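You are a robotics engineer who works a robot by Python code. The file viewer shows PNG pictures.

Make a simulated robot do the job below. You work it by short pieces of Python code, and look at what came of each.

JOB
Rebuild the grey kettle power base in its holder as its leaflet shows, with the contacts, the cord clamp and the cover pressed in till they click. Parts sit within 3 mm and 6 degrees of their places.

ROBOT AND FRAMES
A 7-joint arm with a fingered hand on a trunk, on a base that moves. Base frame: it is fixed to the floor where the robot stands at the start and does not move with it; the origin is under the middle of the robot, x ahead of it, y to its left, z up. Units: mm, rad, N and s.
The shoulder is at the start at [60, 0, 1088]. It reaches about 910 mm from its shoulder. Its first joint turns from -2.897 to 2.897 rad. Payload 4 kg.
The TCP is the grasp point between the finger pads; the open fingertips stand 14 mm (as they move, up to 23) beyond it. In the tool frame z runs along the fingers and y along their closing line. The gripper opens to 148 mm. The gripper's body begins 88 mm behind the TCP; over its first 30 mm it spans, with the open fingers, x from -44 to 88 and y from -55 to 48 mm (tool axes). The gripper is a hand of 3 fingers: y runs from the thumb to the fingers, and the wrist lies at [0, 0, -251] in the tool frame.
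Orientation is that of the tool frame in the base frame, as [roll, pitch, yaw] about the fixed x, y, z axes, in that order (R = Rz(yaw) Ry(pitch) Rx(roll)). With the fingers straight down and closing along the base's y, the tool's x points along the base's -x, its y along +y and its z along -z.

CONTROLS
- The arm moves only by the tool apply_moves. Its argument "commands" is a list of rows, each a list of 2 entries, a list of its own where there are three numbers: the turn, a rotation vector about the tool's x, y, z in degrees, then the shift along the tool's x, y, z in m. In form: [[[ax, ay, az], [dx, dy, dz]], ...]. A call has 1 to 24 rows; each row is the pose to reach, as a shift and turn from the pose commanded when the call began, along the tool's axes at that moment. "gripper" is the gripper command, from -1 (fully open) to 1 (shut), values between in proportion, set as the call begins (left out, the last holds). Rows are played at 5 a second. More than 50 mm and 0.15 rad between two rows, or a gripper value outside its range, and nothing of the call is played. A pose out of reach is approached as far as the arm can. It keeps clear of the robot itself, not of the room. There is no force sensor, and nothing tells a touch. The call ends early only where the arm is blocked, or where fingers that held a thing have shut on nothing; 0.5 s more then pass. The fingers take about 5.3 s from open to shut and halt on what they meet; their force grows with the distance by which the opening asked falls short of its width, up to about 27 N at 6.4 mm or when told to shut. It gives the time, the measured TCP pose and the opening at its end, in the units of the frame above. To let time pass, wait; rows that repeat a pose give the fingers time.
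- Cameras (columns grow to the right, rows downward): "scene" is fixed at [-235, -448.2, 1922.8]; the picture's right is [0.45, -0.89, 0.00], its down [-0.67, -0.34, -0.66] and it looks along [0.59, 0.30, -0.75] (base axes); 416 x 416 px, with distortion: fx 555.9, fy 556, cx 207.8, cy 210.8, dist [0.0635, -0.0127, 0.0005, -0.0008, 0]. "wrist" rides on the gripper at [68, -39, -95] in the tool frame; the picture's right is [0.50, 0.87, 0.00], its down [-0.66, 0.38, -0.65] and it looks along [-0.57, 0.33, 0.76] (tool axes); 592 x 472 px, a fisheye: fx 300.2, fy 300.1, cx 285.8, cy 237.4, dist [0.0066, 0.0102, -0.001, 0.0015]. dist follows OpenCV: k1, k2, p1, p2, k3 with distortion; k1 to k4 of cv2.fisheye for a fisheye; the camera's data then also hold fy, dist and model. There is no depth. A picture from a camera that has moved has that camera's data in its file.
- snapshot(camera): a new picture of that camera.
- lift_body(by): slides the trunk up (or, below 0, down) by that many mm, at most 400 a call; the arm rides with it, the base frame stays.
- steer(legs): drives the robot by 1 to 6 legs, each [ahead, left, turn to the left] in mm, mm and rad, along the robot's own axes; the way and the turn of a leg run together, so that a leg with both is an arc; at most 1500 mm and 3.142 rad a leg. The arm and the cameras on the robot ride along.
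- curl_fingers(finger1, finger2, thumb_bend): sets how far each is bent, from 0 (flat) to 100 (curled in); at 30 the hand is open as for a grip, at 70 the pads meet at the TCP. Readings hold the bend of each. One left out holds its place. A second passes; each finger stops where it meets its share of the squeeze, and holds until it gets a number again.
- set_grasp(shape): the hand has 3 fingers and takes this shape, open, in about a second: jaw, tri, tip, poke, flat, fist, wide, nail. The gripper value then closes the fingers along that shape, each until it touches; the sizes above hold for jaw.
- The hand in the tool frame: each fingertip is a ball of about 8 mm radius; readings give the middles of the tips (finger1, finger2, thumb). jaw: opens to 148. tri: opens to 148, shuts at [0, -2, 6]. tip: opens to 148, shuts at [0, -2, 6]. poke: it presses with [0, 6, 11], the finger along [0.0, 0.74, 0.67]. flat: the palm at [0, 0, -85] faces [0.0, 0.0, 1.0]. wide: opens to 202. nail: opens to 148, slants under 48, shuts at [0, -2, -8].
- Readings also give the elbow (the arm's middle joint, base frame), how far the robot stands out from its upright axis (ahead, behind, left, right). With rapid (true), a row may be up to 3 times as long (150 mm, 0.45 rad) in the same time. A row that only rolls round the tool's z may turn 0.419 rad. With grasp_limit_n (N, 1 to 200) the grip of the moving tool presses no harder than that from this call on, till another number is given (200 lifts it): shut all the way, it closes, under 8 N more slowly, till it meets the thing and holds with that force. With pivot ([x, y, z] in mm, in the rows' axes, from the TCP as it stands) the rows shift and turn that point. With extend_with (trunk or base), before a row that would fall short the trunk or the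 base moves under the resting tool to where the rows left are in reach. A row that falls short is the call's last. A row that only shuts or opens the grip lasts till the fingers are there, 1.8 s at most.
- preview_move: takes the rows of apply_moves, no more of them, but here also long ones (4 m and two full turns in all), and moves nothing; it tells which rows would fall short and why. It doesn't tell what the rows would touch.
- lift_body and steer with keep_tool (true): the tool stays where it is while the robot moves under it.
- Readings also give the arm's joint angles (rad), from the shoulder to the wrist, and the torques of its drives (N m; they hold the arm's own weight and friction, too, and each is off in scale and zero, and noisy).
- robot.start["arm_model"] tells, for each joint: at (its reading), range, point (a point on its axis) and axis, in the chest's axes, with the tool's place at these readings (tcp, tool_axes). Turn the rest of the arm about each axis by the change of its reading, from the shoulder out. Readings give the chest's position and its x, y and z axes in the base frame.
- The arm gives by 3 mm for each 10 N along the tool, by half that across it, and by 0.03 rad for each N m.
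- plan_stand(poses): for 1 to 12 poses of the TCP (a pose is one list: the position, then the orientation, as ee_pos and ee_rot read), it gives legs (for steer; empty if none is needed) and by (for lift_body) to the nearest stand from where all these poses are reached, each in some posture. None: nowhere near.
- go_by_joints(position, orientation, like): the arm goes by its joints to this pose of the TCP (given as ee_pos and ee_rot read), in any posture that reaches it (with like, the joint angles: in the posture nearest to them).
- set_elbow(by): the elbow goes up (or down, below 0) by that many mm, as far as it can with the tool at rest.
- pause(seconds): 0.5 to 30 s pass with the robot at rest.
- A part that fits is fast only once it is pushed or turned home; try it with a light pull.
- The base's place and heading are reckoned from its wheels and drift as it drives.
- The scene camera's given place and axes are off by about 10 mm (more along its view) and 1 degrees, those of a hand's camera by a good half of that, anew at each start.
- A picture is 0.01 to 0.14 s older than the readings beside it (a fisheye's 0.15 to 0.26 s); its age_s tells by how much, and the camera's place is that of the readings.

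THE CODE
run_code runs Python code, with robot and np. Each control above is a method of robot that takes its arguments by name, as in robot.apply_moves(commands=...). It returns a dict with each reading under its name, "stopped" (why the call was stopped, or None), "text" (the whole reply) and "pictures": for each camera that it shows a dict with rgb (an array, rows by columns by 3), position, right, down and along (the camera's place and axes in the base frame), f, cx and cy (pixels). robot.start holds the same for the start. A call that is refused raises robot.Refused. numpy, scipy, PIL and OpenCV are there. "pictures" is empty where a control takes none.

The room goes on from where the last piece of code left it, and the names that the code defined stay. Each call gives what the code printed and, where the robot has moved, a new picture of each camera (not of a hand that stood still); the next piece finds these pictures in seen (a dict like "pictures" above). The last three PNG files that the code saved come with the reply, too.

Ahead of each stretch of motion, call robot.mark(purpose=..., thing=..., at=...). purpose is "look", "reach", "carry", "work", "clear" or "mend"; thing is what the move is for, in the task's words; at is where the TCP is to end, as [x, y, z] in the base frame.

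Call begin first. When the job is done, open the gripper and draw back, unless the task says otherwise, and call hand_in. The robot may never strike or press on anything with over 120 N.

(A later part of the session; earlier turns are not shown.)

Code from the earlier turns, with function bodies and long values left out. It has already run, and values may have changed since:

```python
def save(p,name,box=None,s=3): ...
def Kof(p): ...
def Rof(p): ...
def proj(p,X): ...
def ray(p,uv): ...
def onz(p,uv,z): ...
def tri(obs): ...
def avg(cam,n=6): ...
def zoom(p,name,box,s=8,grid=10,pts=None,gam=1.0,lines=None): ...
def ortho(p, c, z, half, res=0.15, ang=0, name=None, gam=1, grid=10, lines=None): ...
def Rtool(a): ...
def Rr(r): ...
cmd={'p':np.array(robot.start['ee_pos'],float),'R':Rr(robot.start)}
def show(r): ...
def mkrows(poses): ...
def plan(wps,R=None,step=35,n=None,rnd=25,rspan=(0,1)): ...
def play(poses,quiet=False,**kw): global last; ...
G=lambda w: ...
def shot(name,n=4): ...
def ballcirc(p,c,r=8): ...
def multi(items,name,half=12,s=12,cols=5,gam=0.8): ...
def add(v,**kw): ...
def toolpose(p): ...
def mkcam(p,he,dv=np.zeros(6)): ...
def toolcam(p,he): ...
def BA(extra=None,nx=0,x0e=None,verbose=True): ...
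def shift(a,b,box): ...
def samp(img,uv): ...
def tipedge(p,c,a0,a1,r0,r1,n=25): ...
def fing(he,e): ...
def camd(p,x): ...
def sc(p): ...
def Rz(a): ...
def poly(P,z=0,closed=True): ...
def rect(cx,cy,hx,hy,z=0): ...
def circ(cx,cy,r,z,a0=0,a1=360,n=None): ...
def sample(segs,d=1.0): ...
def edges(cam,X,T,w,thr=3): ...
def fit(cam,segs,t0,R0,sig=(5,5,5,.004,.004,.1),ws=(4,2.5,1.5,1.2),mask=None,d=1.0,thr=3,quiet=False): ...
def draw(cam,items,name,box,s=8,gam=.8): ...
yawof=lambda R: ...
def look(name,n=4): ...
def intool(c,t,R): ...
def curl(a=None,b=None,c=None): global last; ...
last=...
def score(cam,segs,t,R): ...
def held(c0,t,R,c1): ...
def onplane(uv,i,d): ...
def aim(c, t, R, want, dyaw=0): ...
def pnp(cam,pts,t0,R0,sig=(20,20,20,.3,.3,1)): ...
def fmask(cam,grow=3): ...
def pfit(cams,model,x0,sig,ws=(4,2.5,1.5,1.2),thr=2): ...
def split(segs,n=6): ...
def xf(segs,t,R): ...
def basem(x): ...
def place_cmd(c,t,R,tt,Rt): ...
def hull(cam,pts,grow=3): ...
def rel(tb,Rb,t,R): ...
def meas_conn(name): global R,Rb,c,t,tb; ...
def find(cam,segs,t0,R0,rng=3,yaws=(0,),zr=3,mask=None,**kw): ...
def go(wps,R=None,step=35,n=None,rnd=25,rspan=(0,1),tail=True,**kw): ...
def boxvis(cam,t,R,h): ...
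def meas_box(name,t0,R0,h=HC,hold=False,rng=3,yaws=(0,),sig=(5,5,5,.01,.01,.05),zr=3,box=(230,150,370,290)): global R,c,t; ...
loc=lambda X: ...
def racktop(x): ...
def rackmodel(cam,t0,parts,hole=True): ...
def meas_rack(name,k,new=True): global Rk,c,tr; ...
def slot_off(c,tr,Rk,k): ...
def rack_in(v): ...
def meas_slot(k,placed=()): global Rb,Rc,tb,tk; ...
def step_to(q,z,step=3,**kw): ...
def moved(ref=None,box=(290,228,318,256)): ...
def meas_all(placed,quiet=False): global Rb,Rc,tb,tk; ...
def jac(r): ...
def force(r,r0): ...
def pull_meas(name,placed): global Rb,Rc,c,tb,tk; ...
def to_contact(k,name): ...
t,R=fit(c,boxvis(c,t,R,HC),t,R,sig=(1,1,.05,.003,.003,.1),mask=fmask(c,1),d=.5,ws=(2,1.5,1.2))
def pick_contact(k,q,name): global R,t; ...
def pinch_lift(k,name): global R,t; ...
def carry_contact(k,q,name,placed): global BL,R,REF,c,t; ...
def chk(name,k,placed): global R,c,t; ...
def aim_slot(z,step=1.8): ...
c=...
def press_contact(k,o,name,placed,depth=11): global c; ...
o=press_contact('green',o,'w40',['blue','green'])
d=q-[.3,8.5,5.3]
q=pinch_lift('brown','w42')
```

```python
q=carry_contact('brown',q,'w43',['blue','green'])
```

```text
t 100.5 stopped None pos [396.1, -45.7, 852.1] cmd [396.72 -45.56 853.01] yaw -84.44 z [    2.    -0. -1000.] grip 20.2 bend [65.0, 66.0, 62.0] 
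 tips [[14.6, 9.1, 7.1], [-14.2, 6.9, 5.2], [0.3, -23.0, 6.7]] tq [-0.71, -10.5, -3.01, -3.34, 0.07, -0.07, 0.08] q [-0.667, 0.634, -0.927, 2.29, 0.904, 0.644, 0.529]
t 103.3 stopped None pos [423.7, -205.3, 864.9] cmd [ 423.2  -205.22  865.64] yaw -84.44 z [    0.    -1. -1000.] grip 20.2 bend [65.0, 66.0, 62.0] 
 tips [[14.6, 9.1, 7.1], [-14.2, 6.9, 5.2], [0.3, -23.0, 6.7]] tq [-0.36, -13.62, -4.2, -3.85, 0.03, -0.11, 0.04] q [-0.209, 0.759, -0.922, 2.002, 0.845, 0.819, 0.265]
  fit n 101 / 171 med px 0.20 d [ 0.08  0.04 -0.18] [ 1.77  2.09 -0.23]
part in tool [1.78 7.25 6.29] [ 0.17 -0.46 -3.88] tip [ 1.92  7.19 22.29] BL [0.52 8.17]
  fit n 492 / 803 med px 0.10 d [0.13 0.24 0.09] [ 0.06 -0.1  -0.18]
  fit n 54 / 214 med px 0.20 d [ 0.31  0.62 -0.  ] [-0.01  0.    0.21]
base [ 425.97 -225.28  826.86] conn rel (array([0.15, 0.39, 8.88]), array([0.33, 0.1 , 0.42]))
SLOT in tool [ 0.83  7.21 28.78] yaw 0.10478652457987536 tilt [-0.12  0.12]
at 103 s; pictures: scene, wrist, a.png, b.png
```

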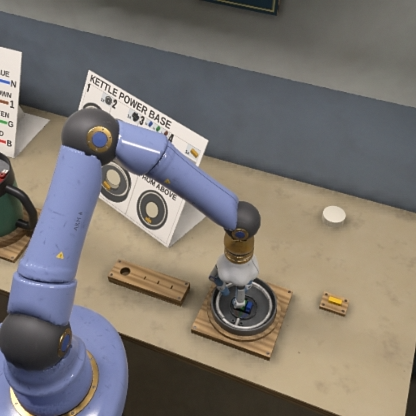

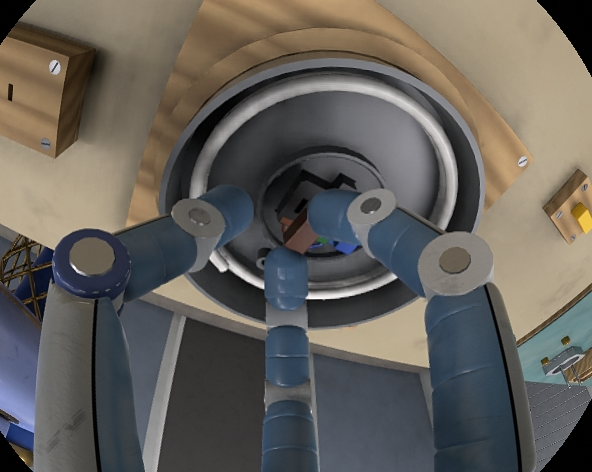

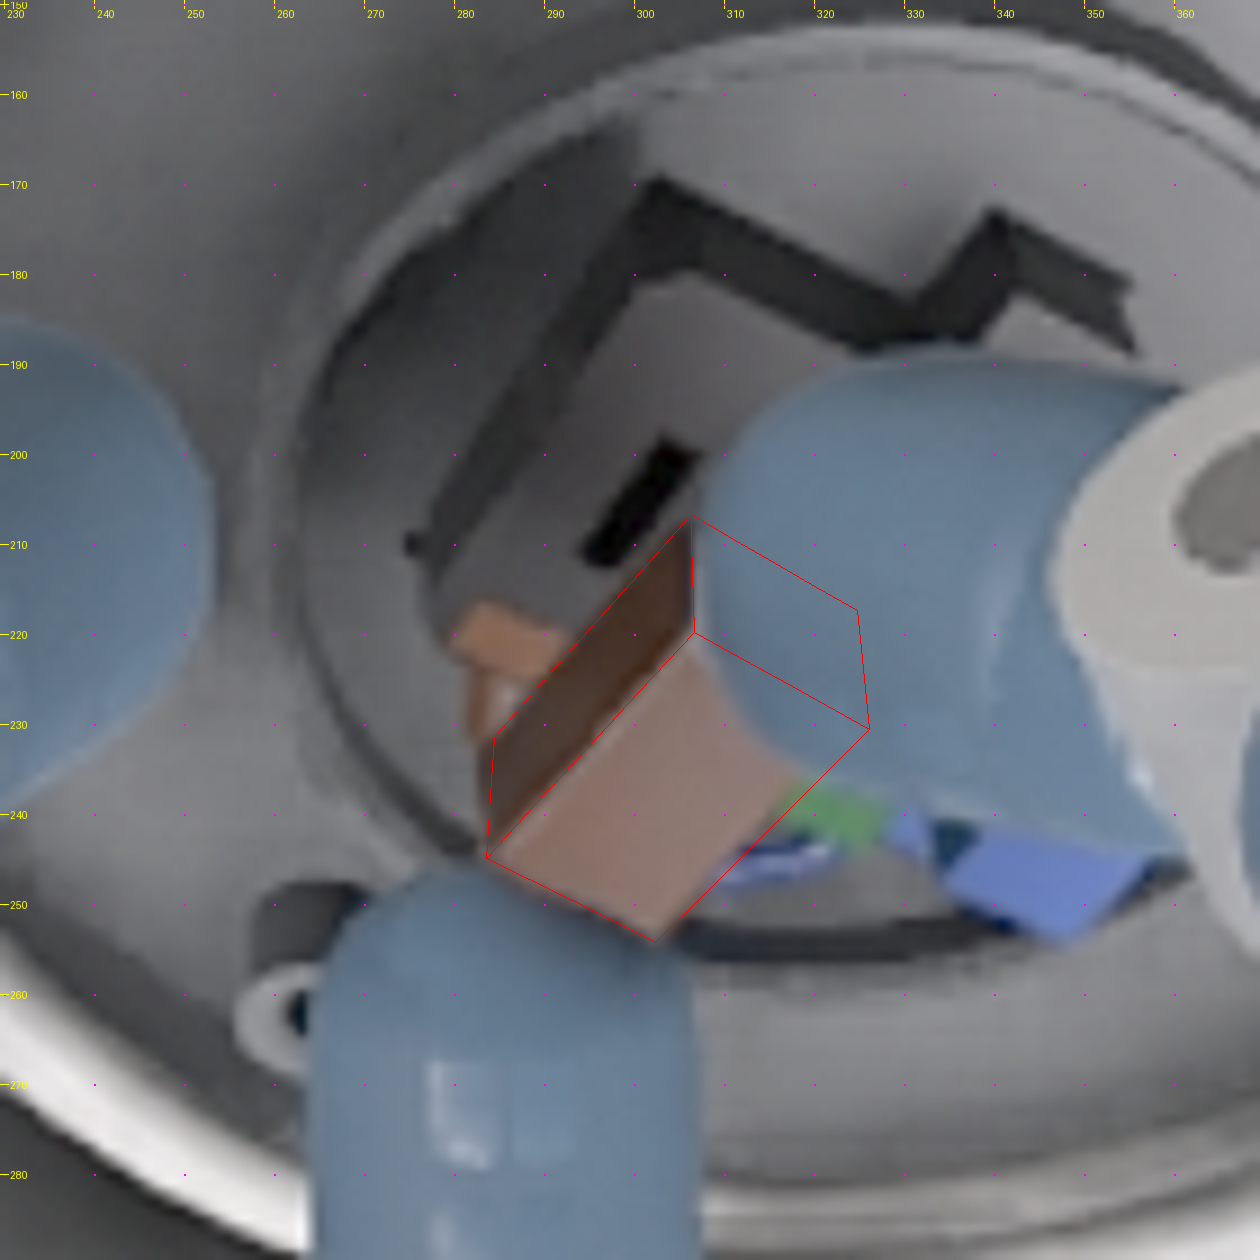

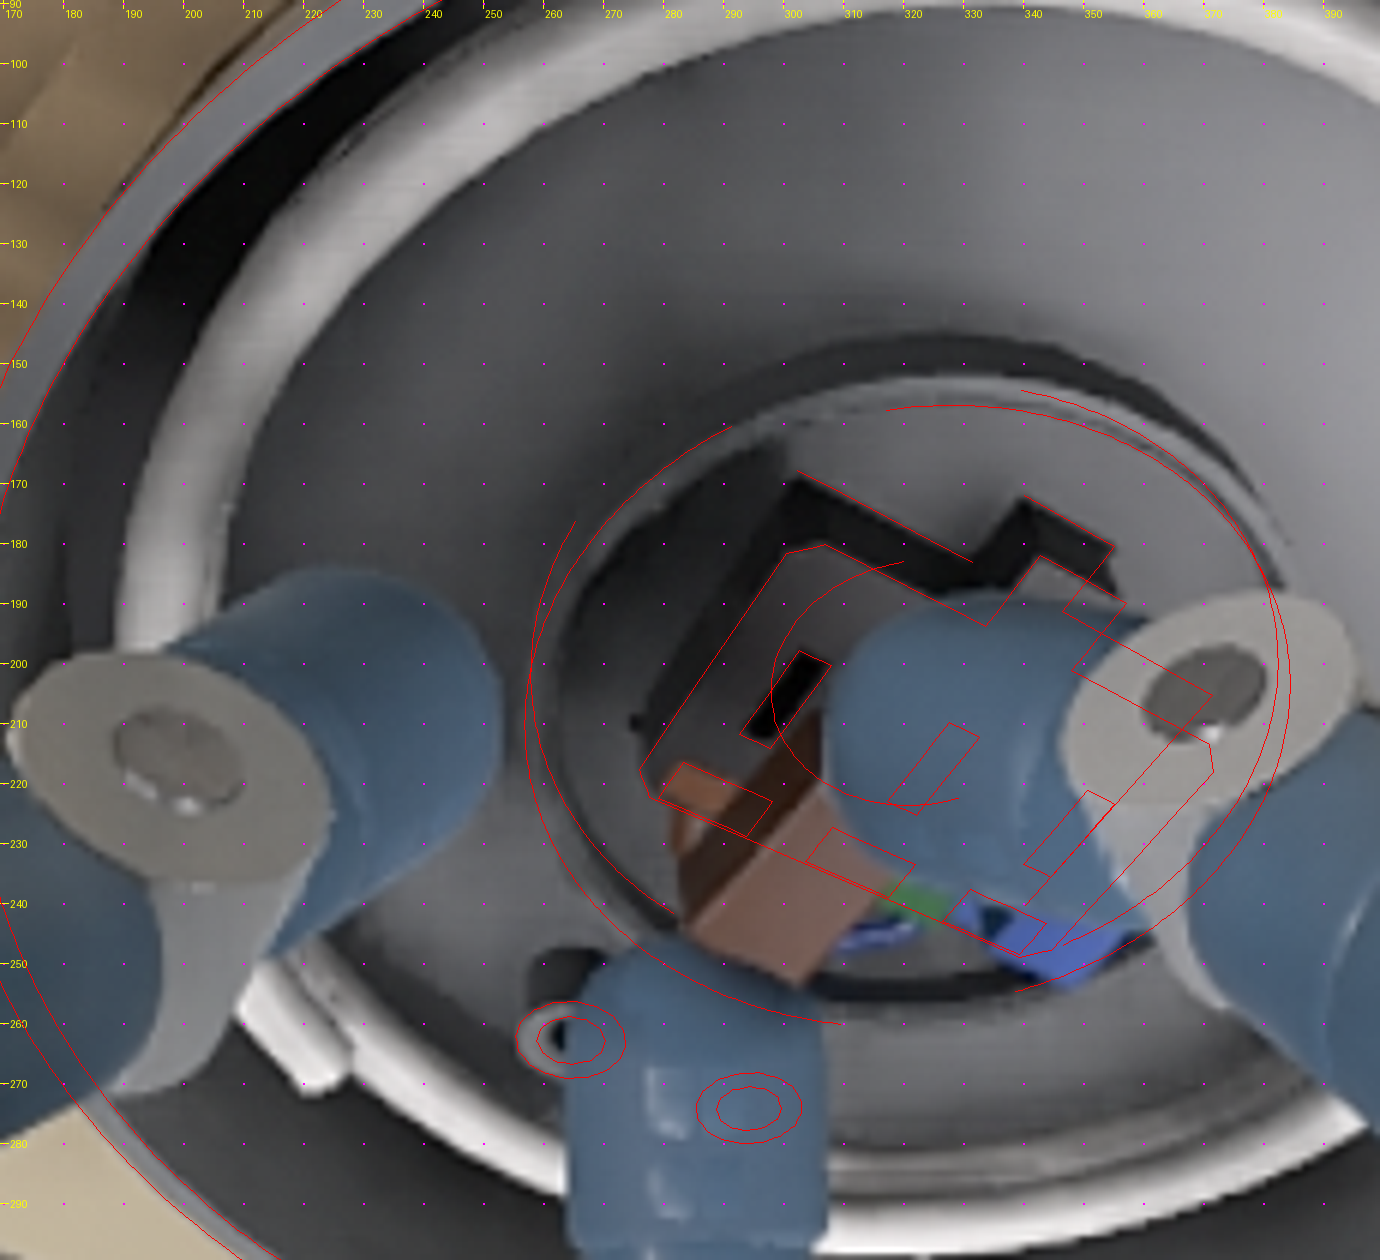

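```python
BL=np.array([1.15,7.55]);IH=(c['R'].T@(t-c['T']),c['R'].T@R)
SW=np.array([424.6,-212.25,837.0]);Rn=Rz(np.radians(3.2))@cmd['R']
go([SW-Rn@[*BL,24.5]],Rn,step=2.5)
q=chk('w44','brown',['blue','green']);print(cmd['p']+cmd['R']@q)
```

```text
t 104.4 stopped None pos [423.7, -204.8, 861.0] cmd [ 422.33 -204.96  861.5 ] yaw -81.41 z [   -1.    -3. -1000.] grip 20.2 bend [65.0, 66.0, 62.0] 
 tips [[14.6, 9.1, 7.1], [-14.2, 6.9, 5.2], [0.3, -23.0, 6.7]] tq [-0.32, -13.78, -4.11, -3.83, 0.06, -0.01, 0.07] q [-0.195, 0.759, -0.901, 2.004, 0.843, 0.805, 0.215]
  fit n 493 / 803 med px 0.10 d [-0.18  0.16 -0.05] [ 0.03 -0.07  0.08]
  fit n 32 / 214 med px 0.26 d [ 0.4   0.57 -0.  ] [0.01 0.01 0.03]
base [ 425.66 -224.39  827.31] conn rel (array([0.24, 0.33, 8.88]), array([0.34, 0.11, 0.23]))
SLOT in tool [ 0.55  6.7  24.51] yaw -2.8639577293615606 tilt [-0.1   0.15]
[ 423.88 -211.5   836.99]
at 104 s; pictures: scene, wrist, a.png, b.png
```

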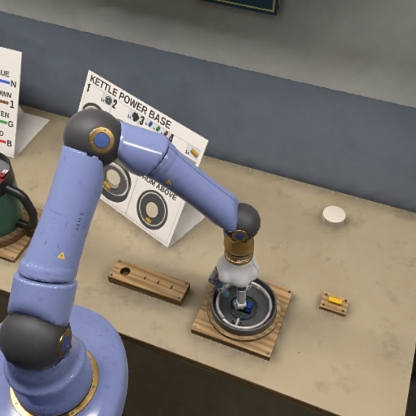

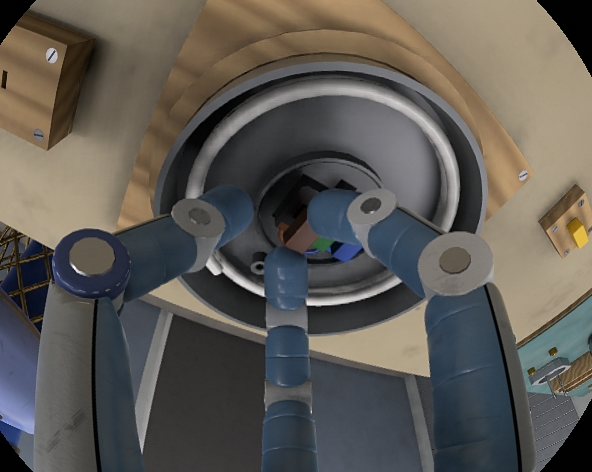

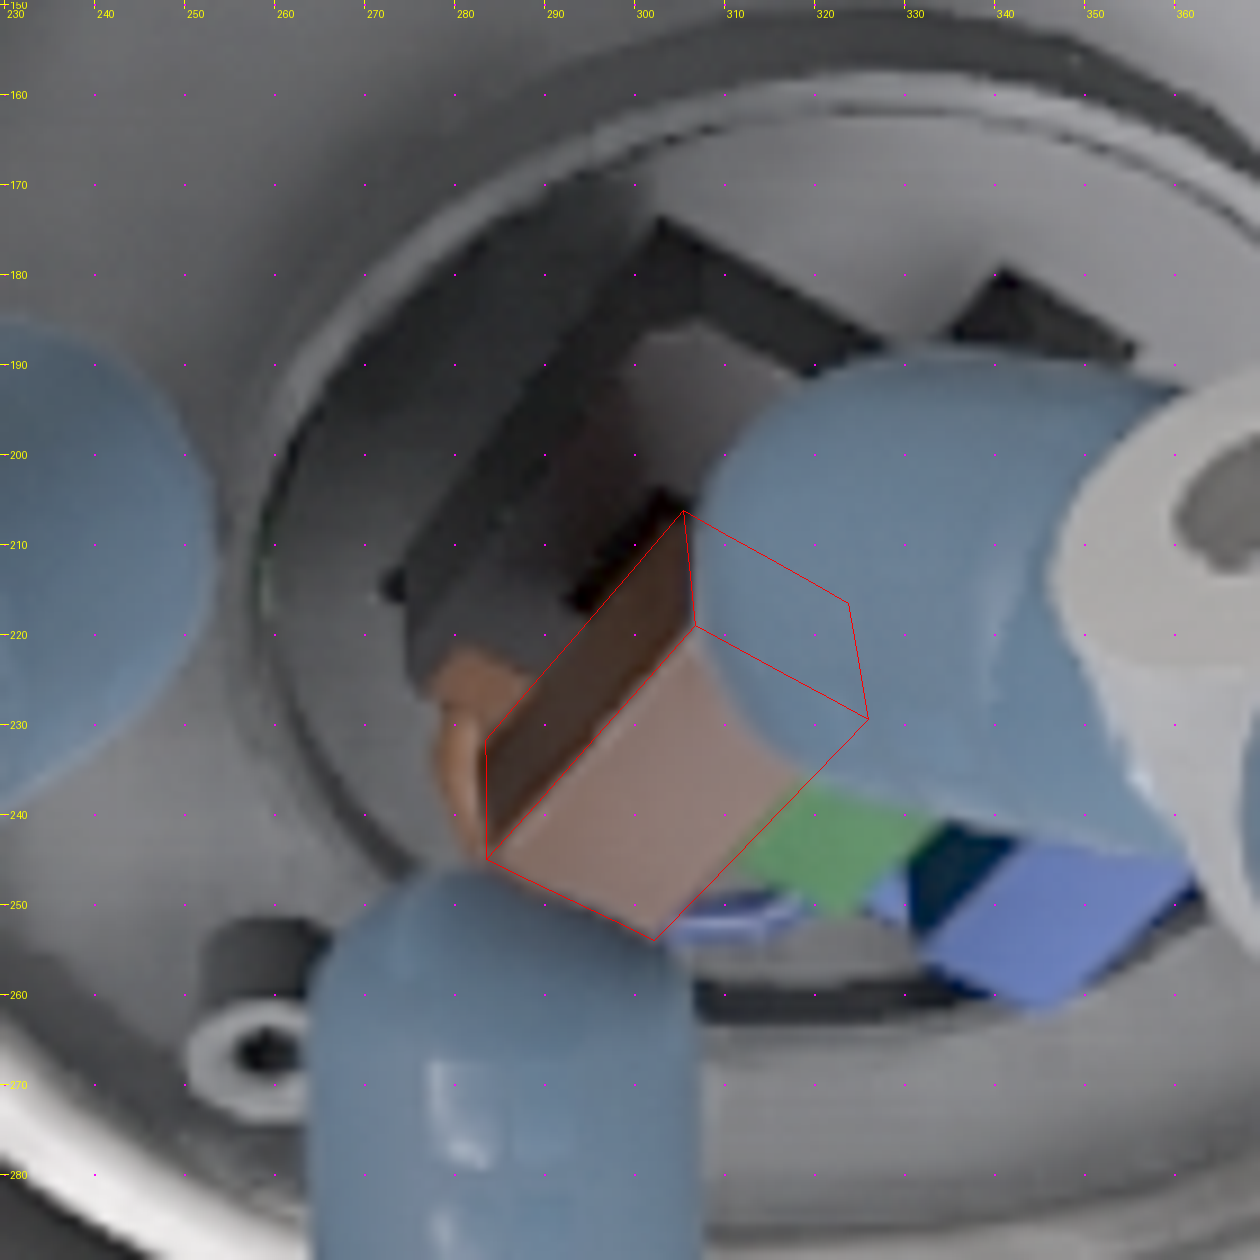

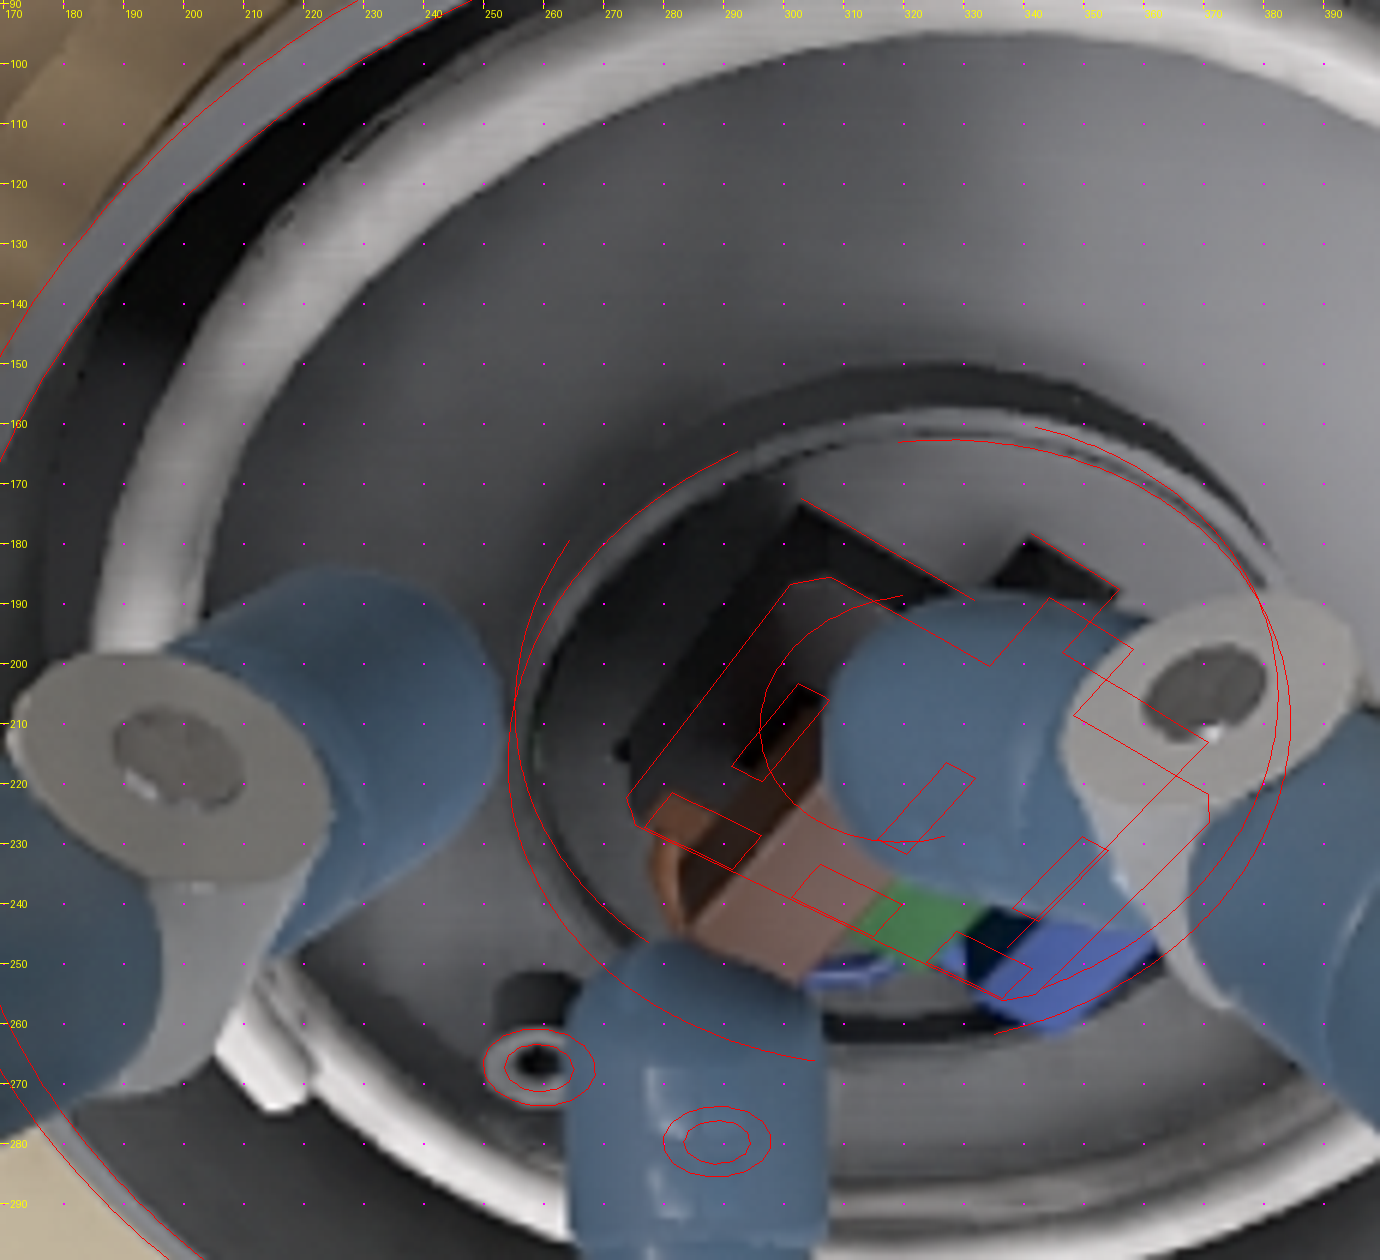

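```python
SW=np.array([424.2,-211.85,837.0])
r=aim_slot(23.3);q=chk('w45','brown',['blue','green']);s_=cmd['p']+cmd['R']@q;print(s_)
if np.abs(q[:2]-BL).max()<.6:
    SW=.65*SW+.35*s_
    r0=last;r=aim_slot(19.8);print(force(r,r0));q=chk('w46','brown',['blue','green']);print(cmd['p']+cmd['R']@q)
```

```text
t 105.3 stopped None pos [421.9, -204.1, 858.8] cmd [ 421.93 -204.56  860.3 ] yaw -81.52 z [   -1.    -3. -1000.] grip 20.2 bend [65.0, 66.0, 62.0] 
 tips [[14.6, 9.1, 7.1], [-14.2, 6.9, 5.2], [0.3, -23.0, 6.7]] tq [-0.37, -13.52, -4.15, -3.85, 0.03, -0.04, 0.06] q [-0.194, 0.757, -0.899, 2.009, 0.845, 0.799, 0.211]
  fit n 487 / 803 med px 0.10 d [ 0.11 -0.04  0.14] [ 0.01 -0.07 -0.17]
  fit n 21 / 214 med px 0.19 d [ 0.64  0.65 -0.  ] [ 0.   -0.01  0.87]
base [ 424.98 -225.07  827.51] conn rel (array([0.48, 0.41, 8.88]), array([0.34, 0.09, 1.08]))
SLOT in tool [ 1.84  7.32 23.24] yaw -2.184657898204713 tilt [-0.11  0.13]
[ 424.85 -211.52  837.06]
at 105 s; pictures: scene, wrist, a.png, b.png
```

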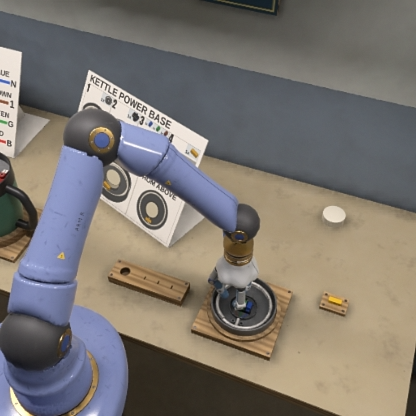

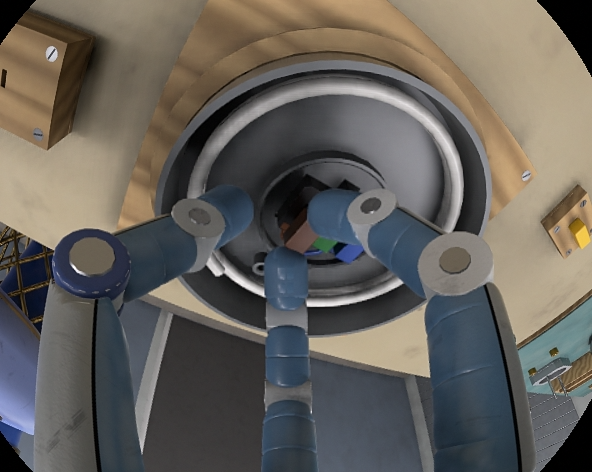

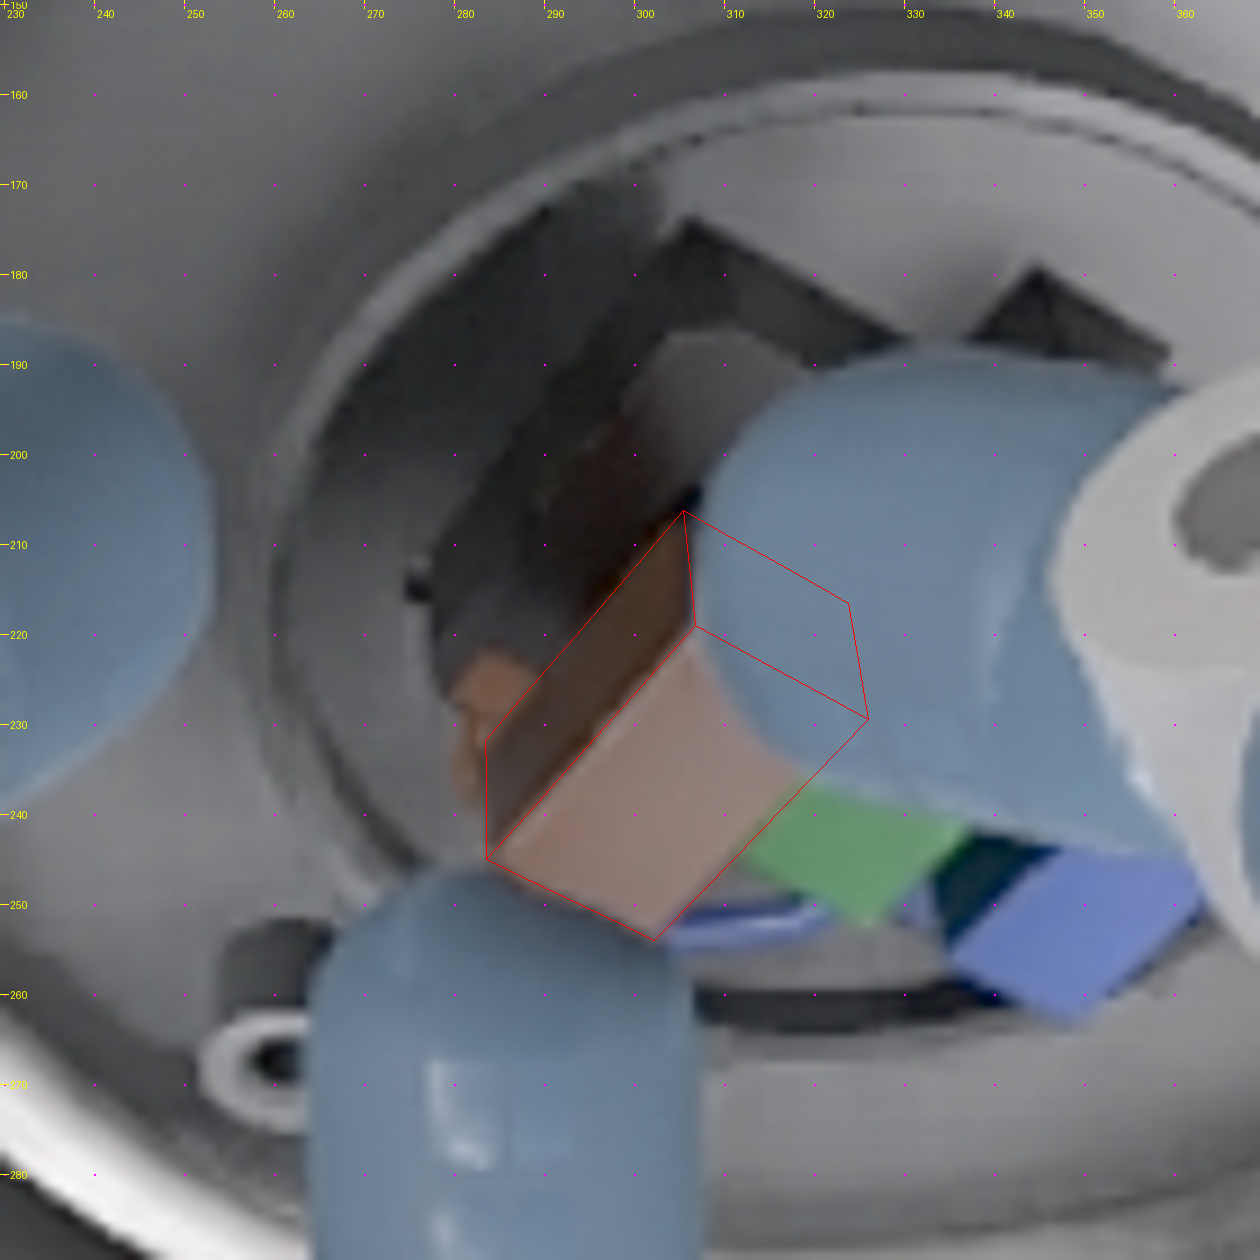

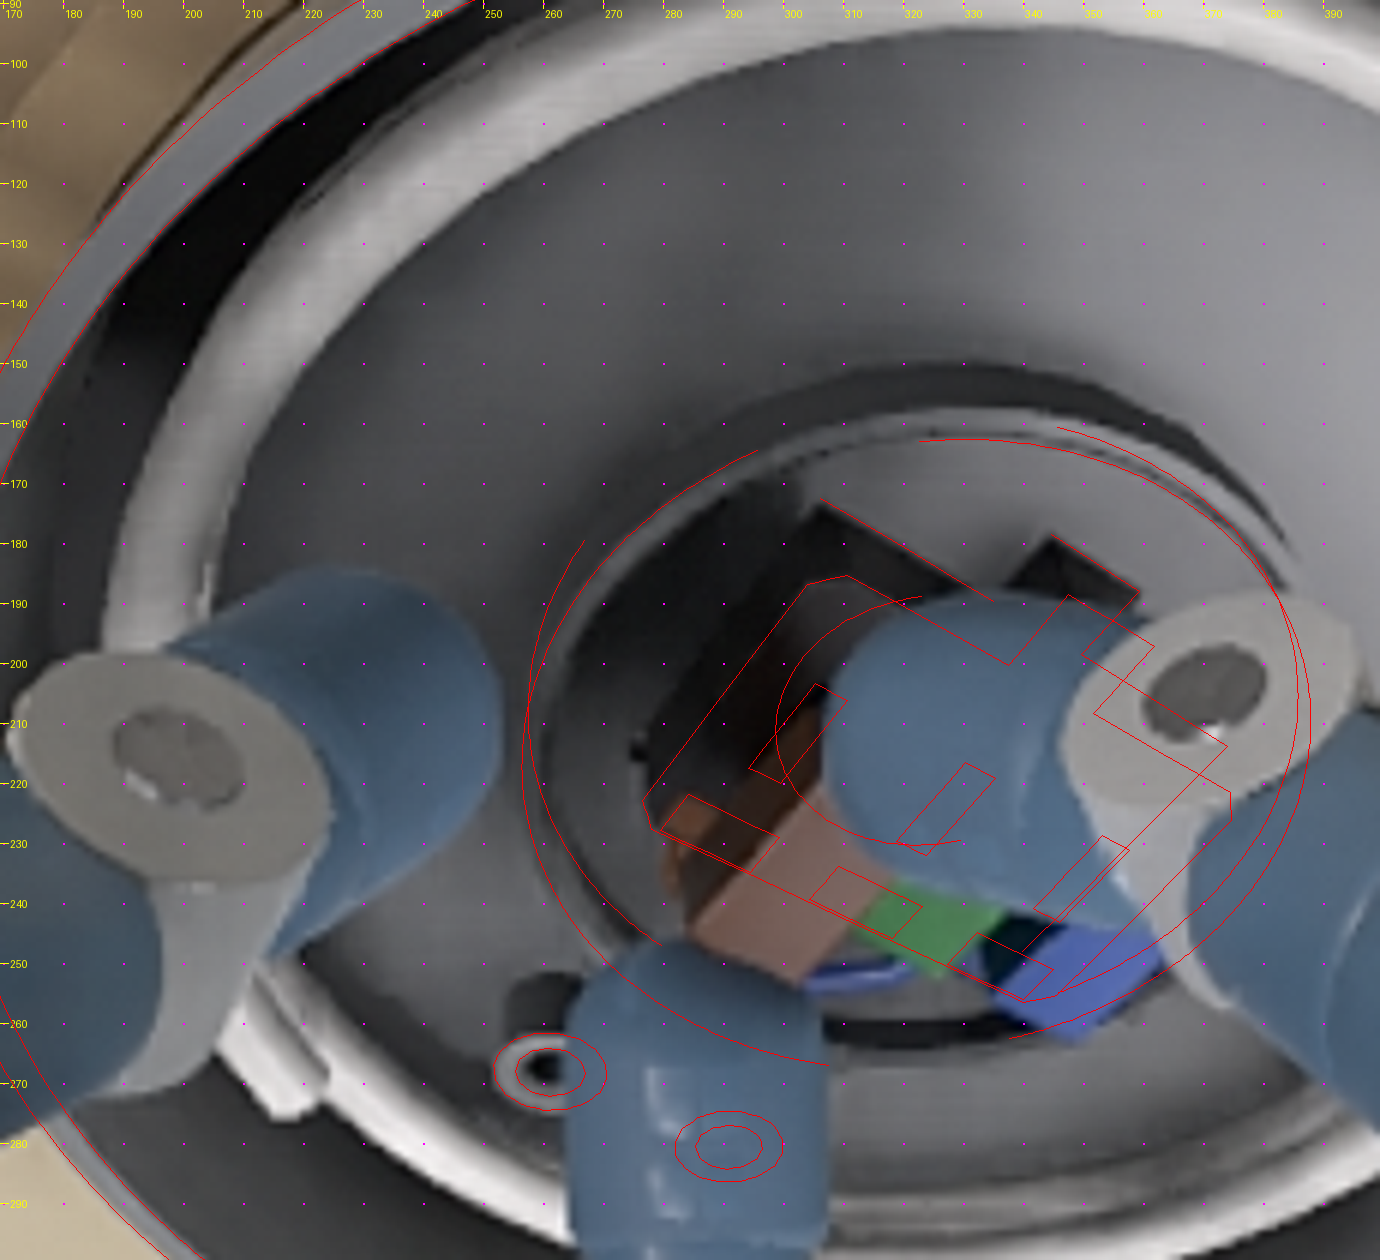

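```python
SW=np.array([424.45,-211.7,837.0])
r0=last;r=aim_slot(19.8);print(force(r,r0));q=chk('w46','brown',['blue','green']);print(cmd['p']+cmd['R']@q)
```

```text
t 106.4 stopped None pos [422.0, -203.7, 856.8] cmd [ 422.18 -204.41  856.8 ] yaw -81.52 z [   -1.    -3. -1000.] grip 20.2 bend [65.0, 66.0, 62.0] 
 tips [[14.6, 9.1, 7.1], [-14.2, 6.9, 5.2], [0.3, -23.0, 6.7]] tq [0.12, -13.26, -3.86, -4.04, 0.1, -0.11, 0.03] q [-0.19, 0.764, -0.89, 2.007, 0.852, 0.792, 0.208]
[-0.62  0.71  1.47]
  fit n 448 / 803 med px 0.10 d [-0.11  0.15 -0.06] [-0.01 -0.06  0.56]
  fit n 20 / 214 med px 0.25 d [0.27 0.72 0.  ] [-0.    0.    0.43]
base [ 424.73 -224.4   827.91] conn rel (array([0.11, 0.48, 8.89]), array([0.34, 0.1 , 0.64]))
SLOT in tool [ 0.48  7.53 19.94] yaw -1.930364312998507 tilt [-0.09  0.15]
[ 423.79 -211.78  836.86]
at 106 s; pictures: scene, wrist, a.png, b.png
```

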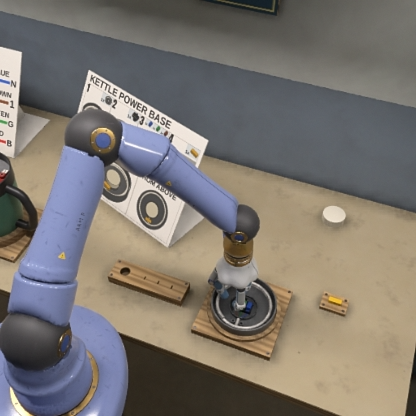

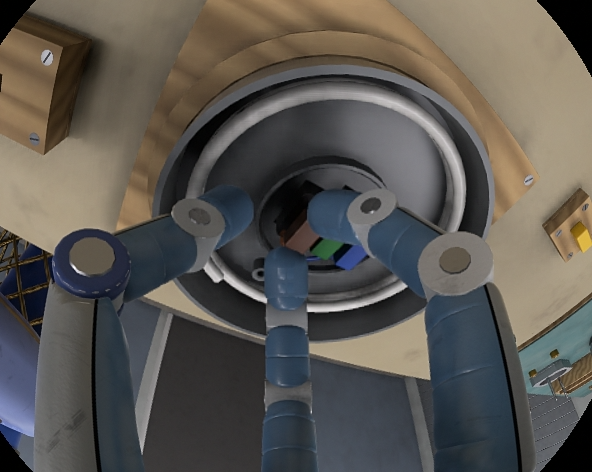

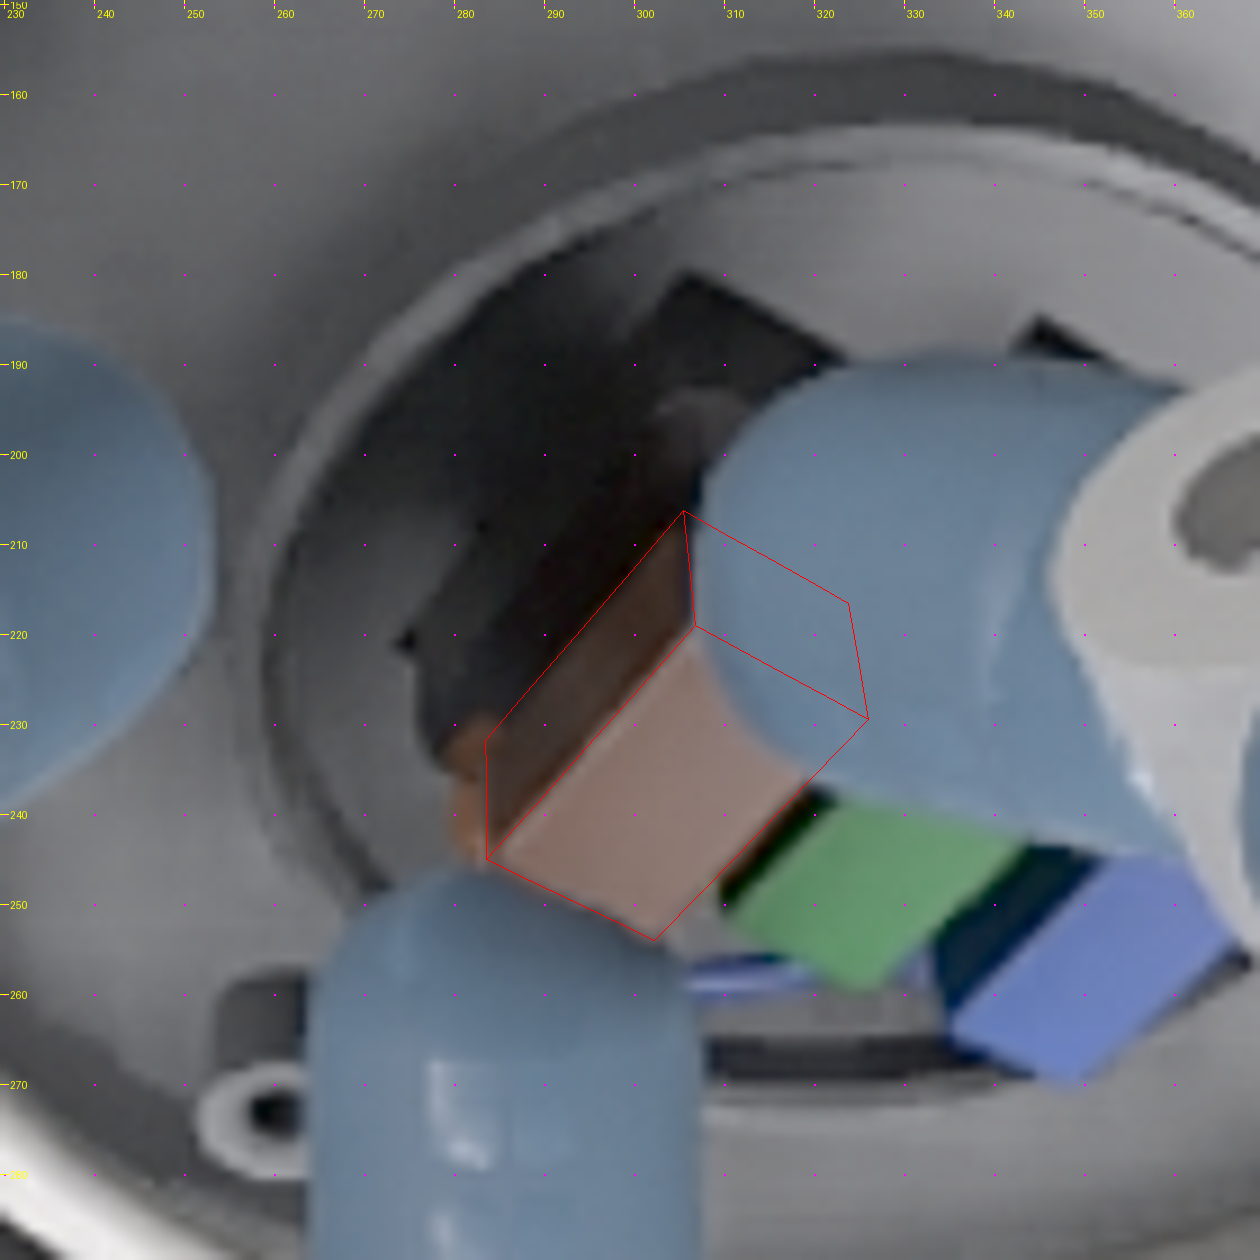

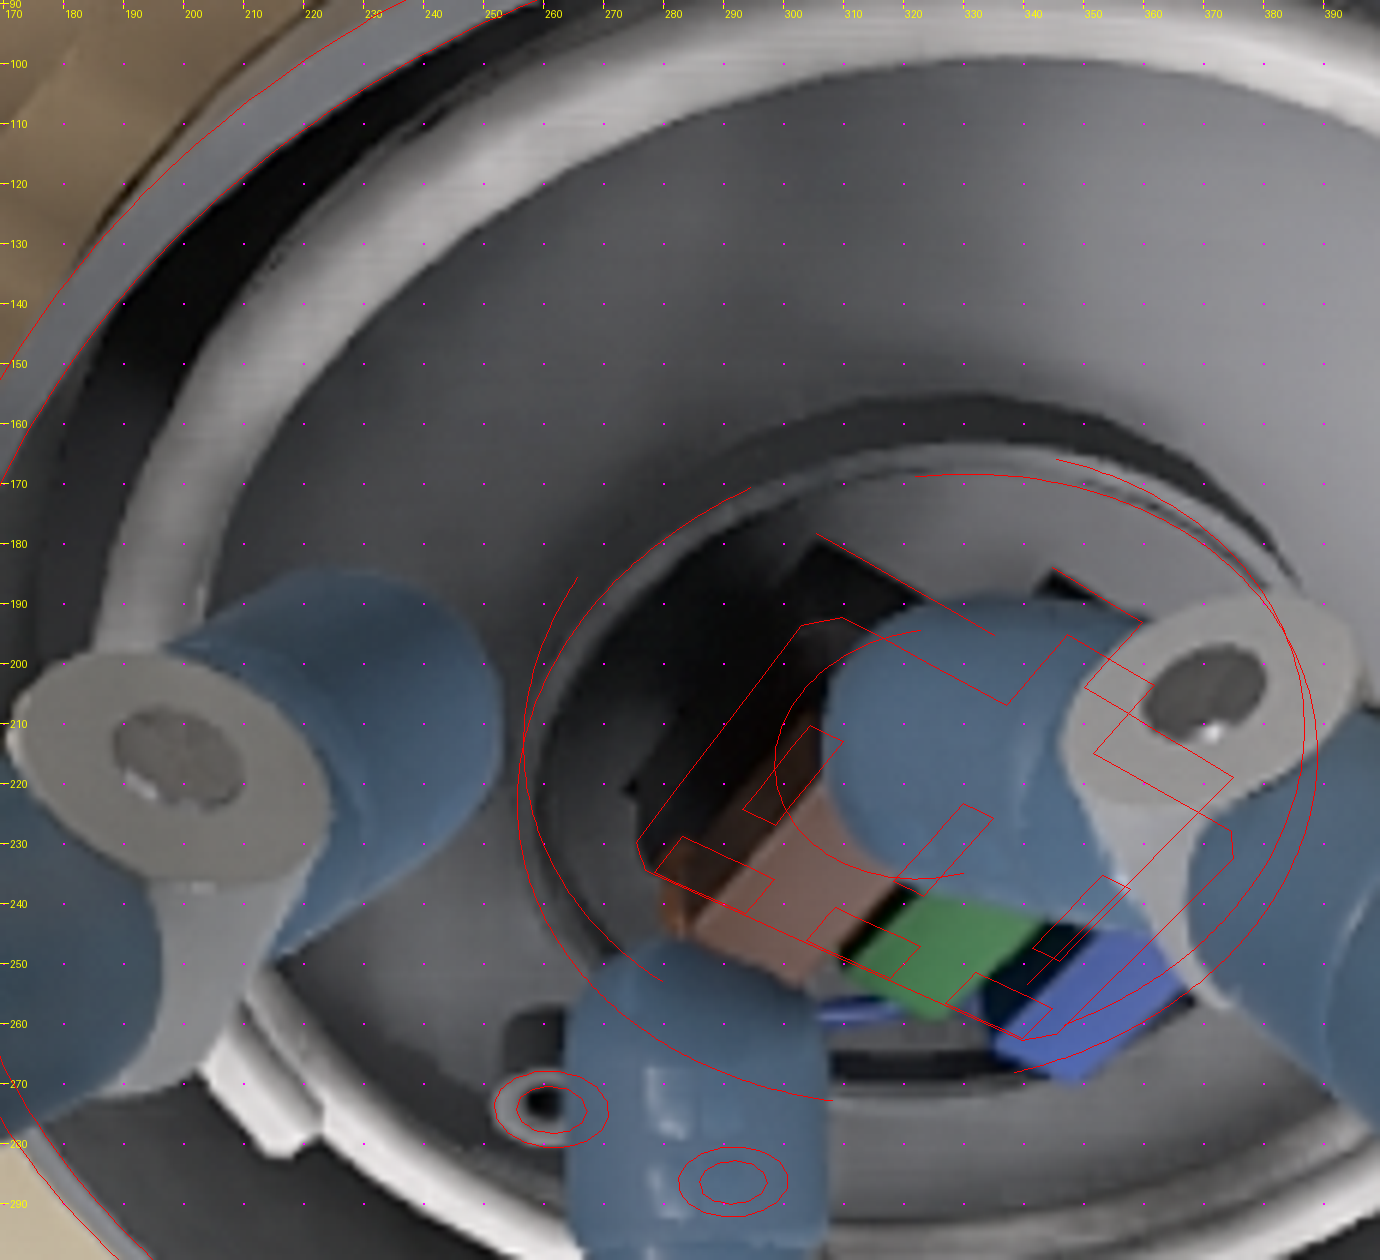

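```python
SW=np.array([424.25,-211.75,837.0]);ALL=['blue','green','brown']
robot.mark(purpose='work',thing='brown contact',at=(SW-cmd['R']@[*BL,15]).tolist())
r0=last;r=aim_slot(15.2,2.2);print(force(r,r0));q=chk('w47','brown',['blue','green']);print(cmd['p']+cmd['R']@q)
if q[2]<16.7:
    curl(62.5,62.5)
    p0=cmd['p'].copy();Rn=Rz(np.radians(-3))@cmd['R'];tg=SW-Rn@[0,3.7,8.7+18.5]
    go([p0+[0,0,10],tg],Rn,step=6,rnd=2,rspan=(.4,1))
    c=look('w48');o=meas_all(ALL)
```

```text
t 107.7 stopped None pos [422.8, -202.7, 851.3] cmd [ 421.98 -204.46  852.2 ] yaw -81.52 z [   -1.    -3. -1000.] grip 20.1 bend [65.0, 66.0, 62.0] 
 tips [[14.3, 8.7, 6.9], [-14.2, 6.9, 5.2], [0.3, -23.0, 6.7]] tq [-0.05, -13.14, -3.71, -3.88, 0.02, 0.08, 0.04] q [-0.182, 0.771, -0.88, 2.009, 0.862, 0.782, 0.201]
[ 0.27 -0.49  0.09]
  fit n 424 / 803 med px 0.10 d [-0.13 -0.04 -0.35] [ 0.02 -0.04  0.38]
  fit n 14 / 214 med px 0.26 d [-0.23  0.58  0.01] [-0.01  0.01 -1.03]
base [ 425.73 -224.59  827.61] conn rel (array([-0.39,  0.34,  8.89]), array([ 0.33,  0.12, -0.83]))
SLOT in tool [ 0.78  7.92 14.99] yaw -3.5310903879207247 tilt [-0.06  0.19]
[ 423.94 -212.17  837.21]
t 108.9 stopped None pos [422.9, -202.6, 850.9] cmd [ 421.98 -204.46  852.2 ] yaw -81.52 z [   -1.    -3. -1000.] grip 24.7 bend [62.0, 62.0, 62.0] 
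 tips [[19.6, 11.9, 6.6], [-18.9, 10.8, 6.4], [0.3, -23.0, 6.7]] tq [-0.27, -13.76, -4.26, -3.67, 0.01, -0.04, 0.04] q [-0.182, 0.773, -0.88, 2.009, 0.862, 0.784, 0.201]
t 110.3 stopped None pos [424.2, -207.4, 862.7] cmd [ 423.89 -208.07  864.2 ] yaw -84.33 z [    0.    -4. -1000.] grip 24.6 bend [62.0, 62.0, 62.0] 
 tips [[19.5, 11.0, 5.9], [-18.9, 10.8, 6.4], [0.3, -23.0, 6.7]] tq [-0.73, -13.27, -4.29, -4.23, 0.08, 0.02, -0.02] q [-0.197, 0.761, -0.913, 1.995, 0.841, 0.817, 0.265]
  fit n 476 / 803 med px 0.10 d [-0.15  0.02 -0.17] [ 0.02 -0.13  0.03]
  fit n 13 / 214 med px 0.10 d [-0.1   0.36 -0.  ] [ 0.   -0.   -0.16]
base in tool [-0.13 18.31 36.25] conn rel (array([-0.1 ,  0.36,  8.87]), array([ 0.  , -0.  , -0.16]))
blue rel conn (array([ -0.07, -13.6 ,   8.64]), array([ 0.58, -0.09, -0.65])) in tool [-0.4  31.6  18.78]
green rel conn (array([-0.05, -0.18,  8.49]), array([ 0.18, -0.22, -1.96])) in tool [-0.3  18.18 18.89]
brown rel conn (array([-0.1 , 13.26,  9.44]), array([ 1.15, -1.01, -0.09])) in tool [-0.28  4.74 17.9 ]
at 110 s; pictures: scene, wrist, b.png, a.png
```

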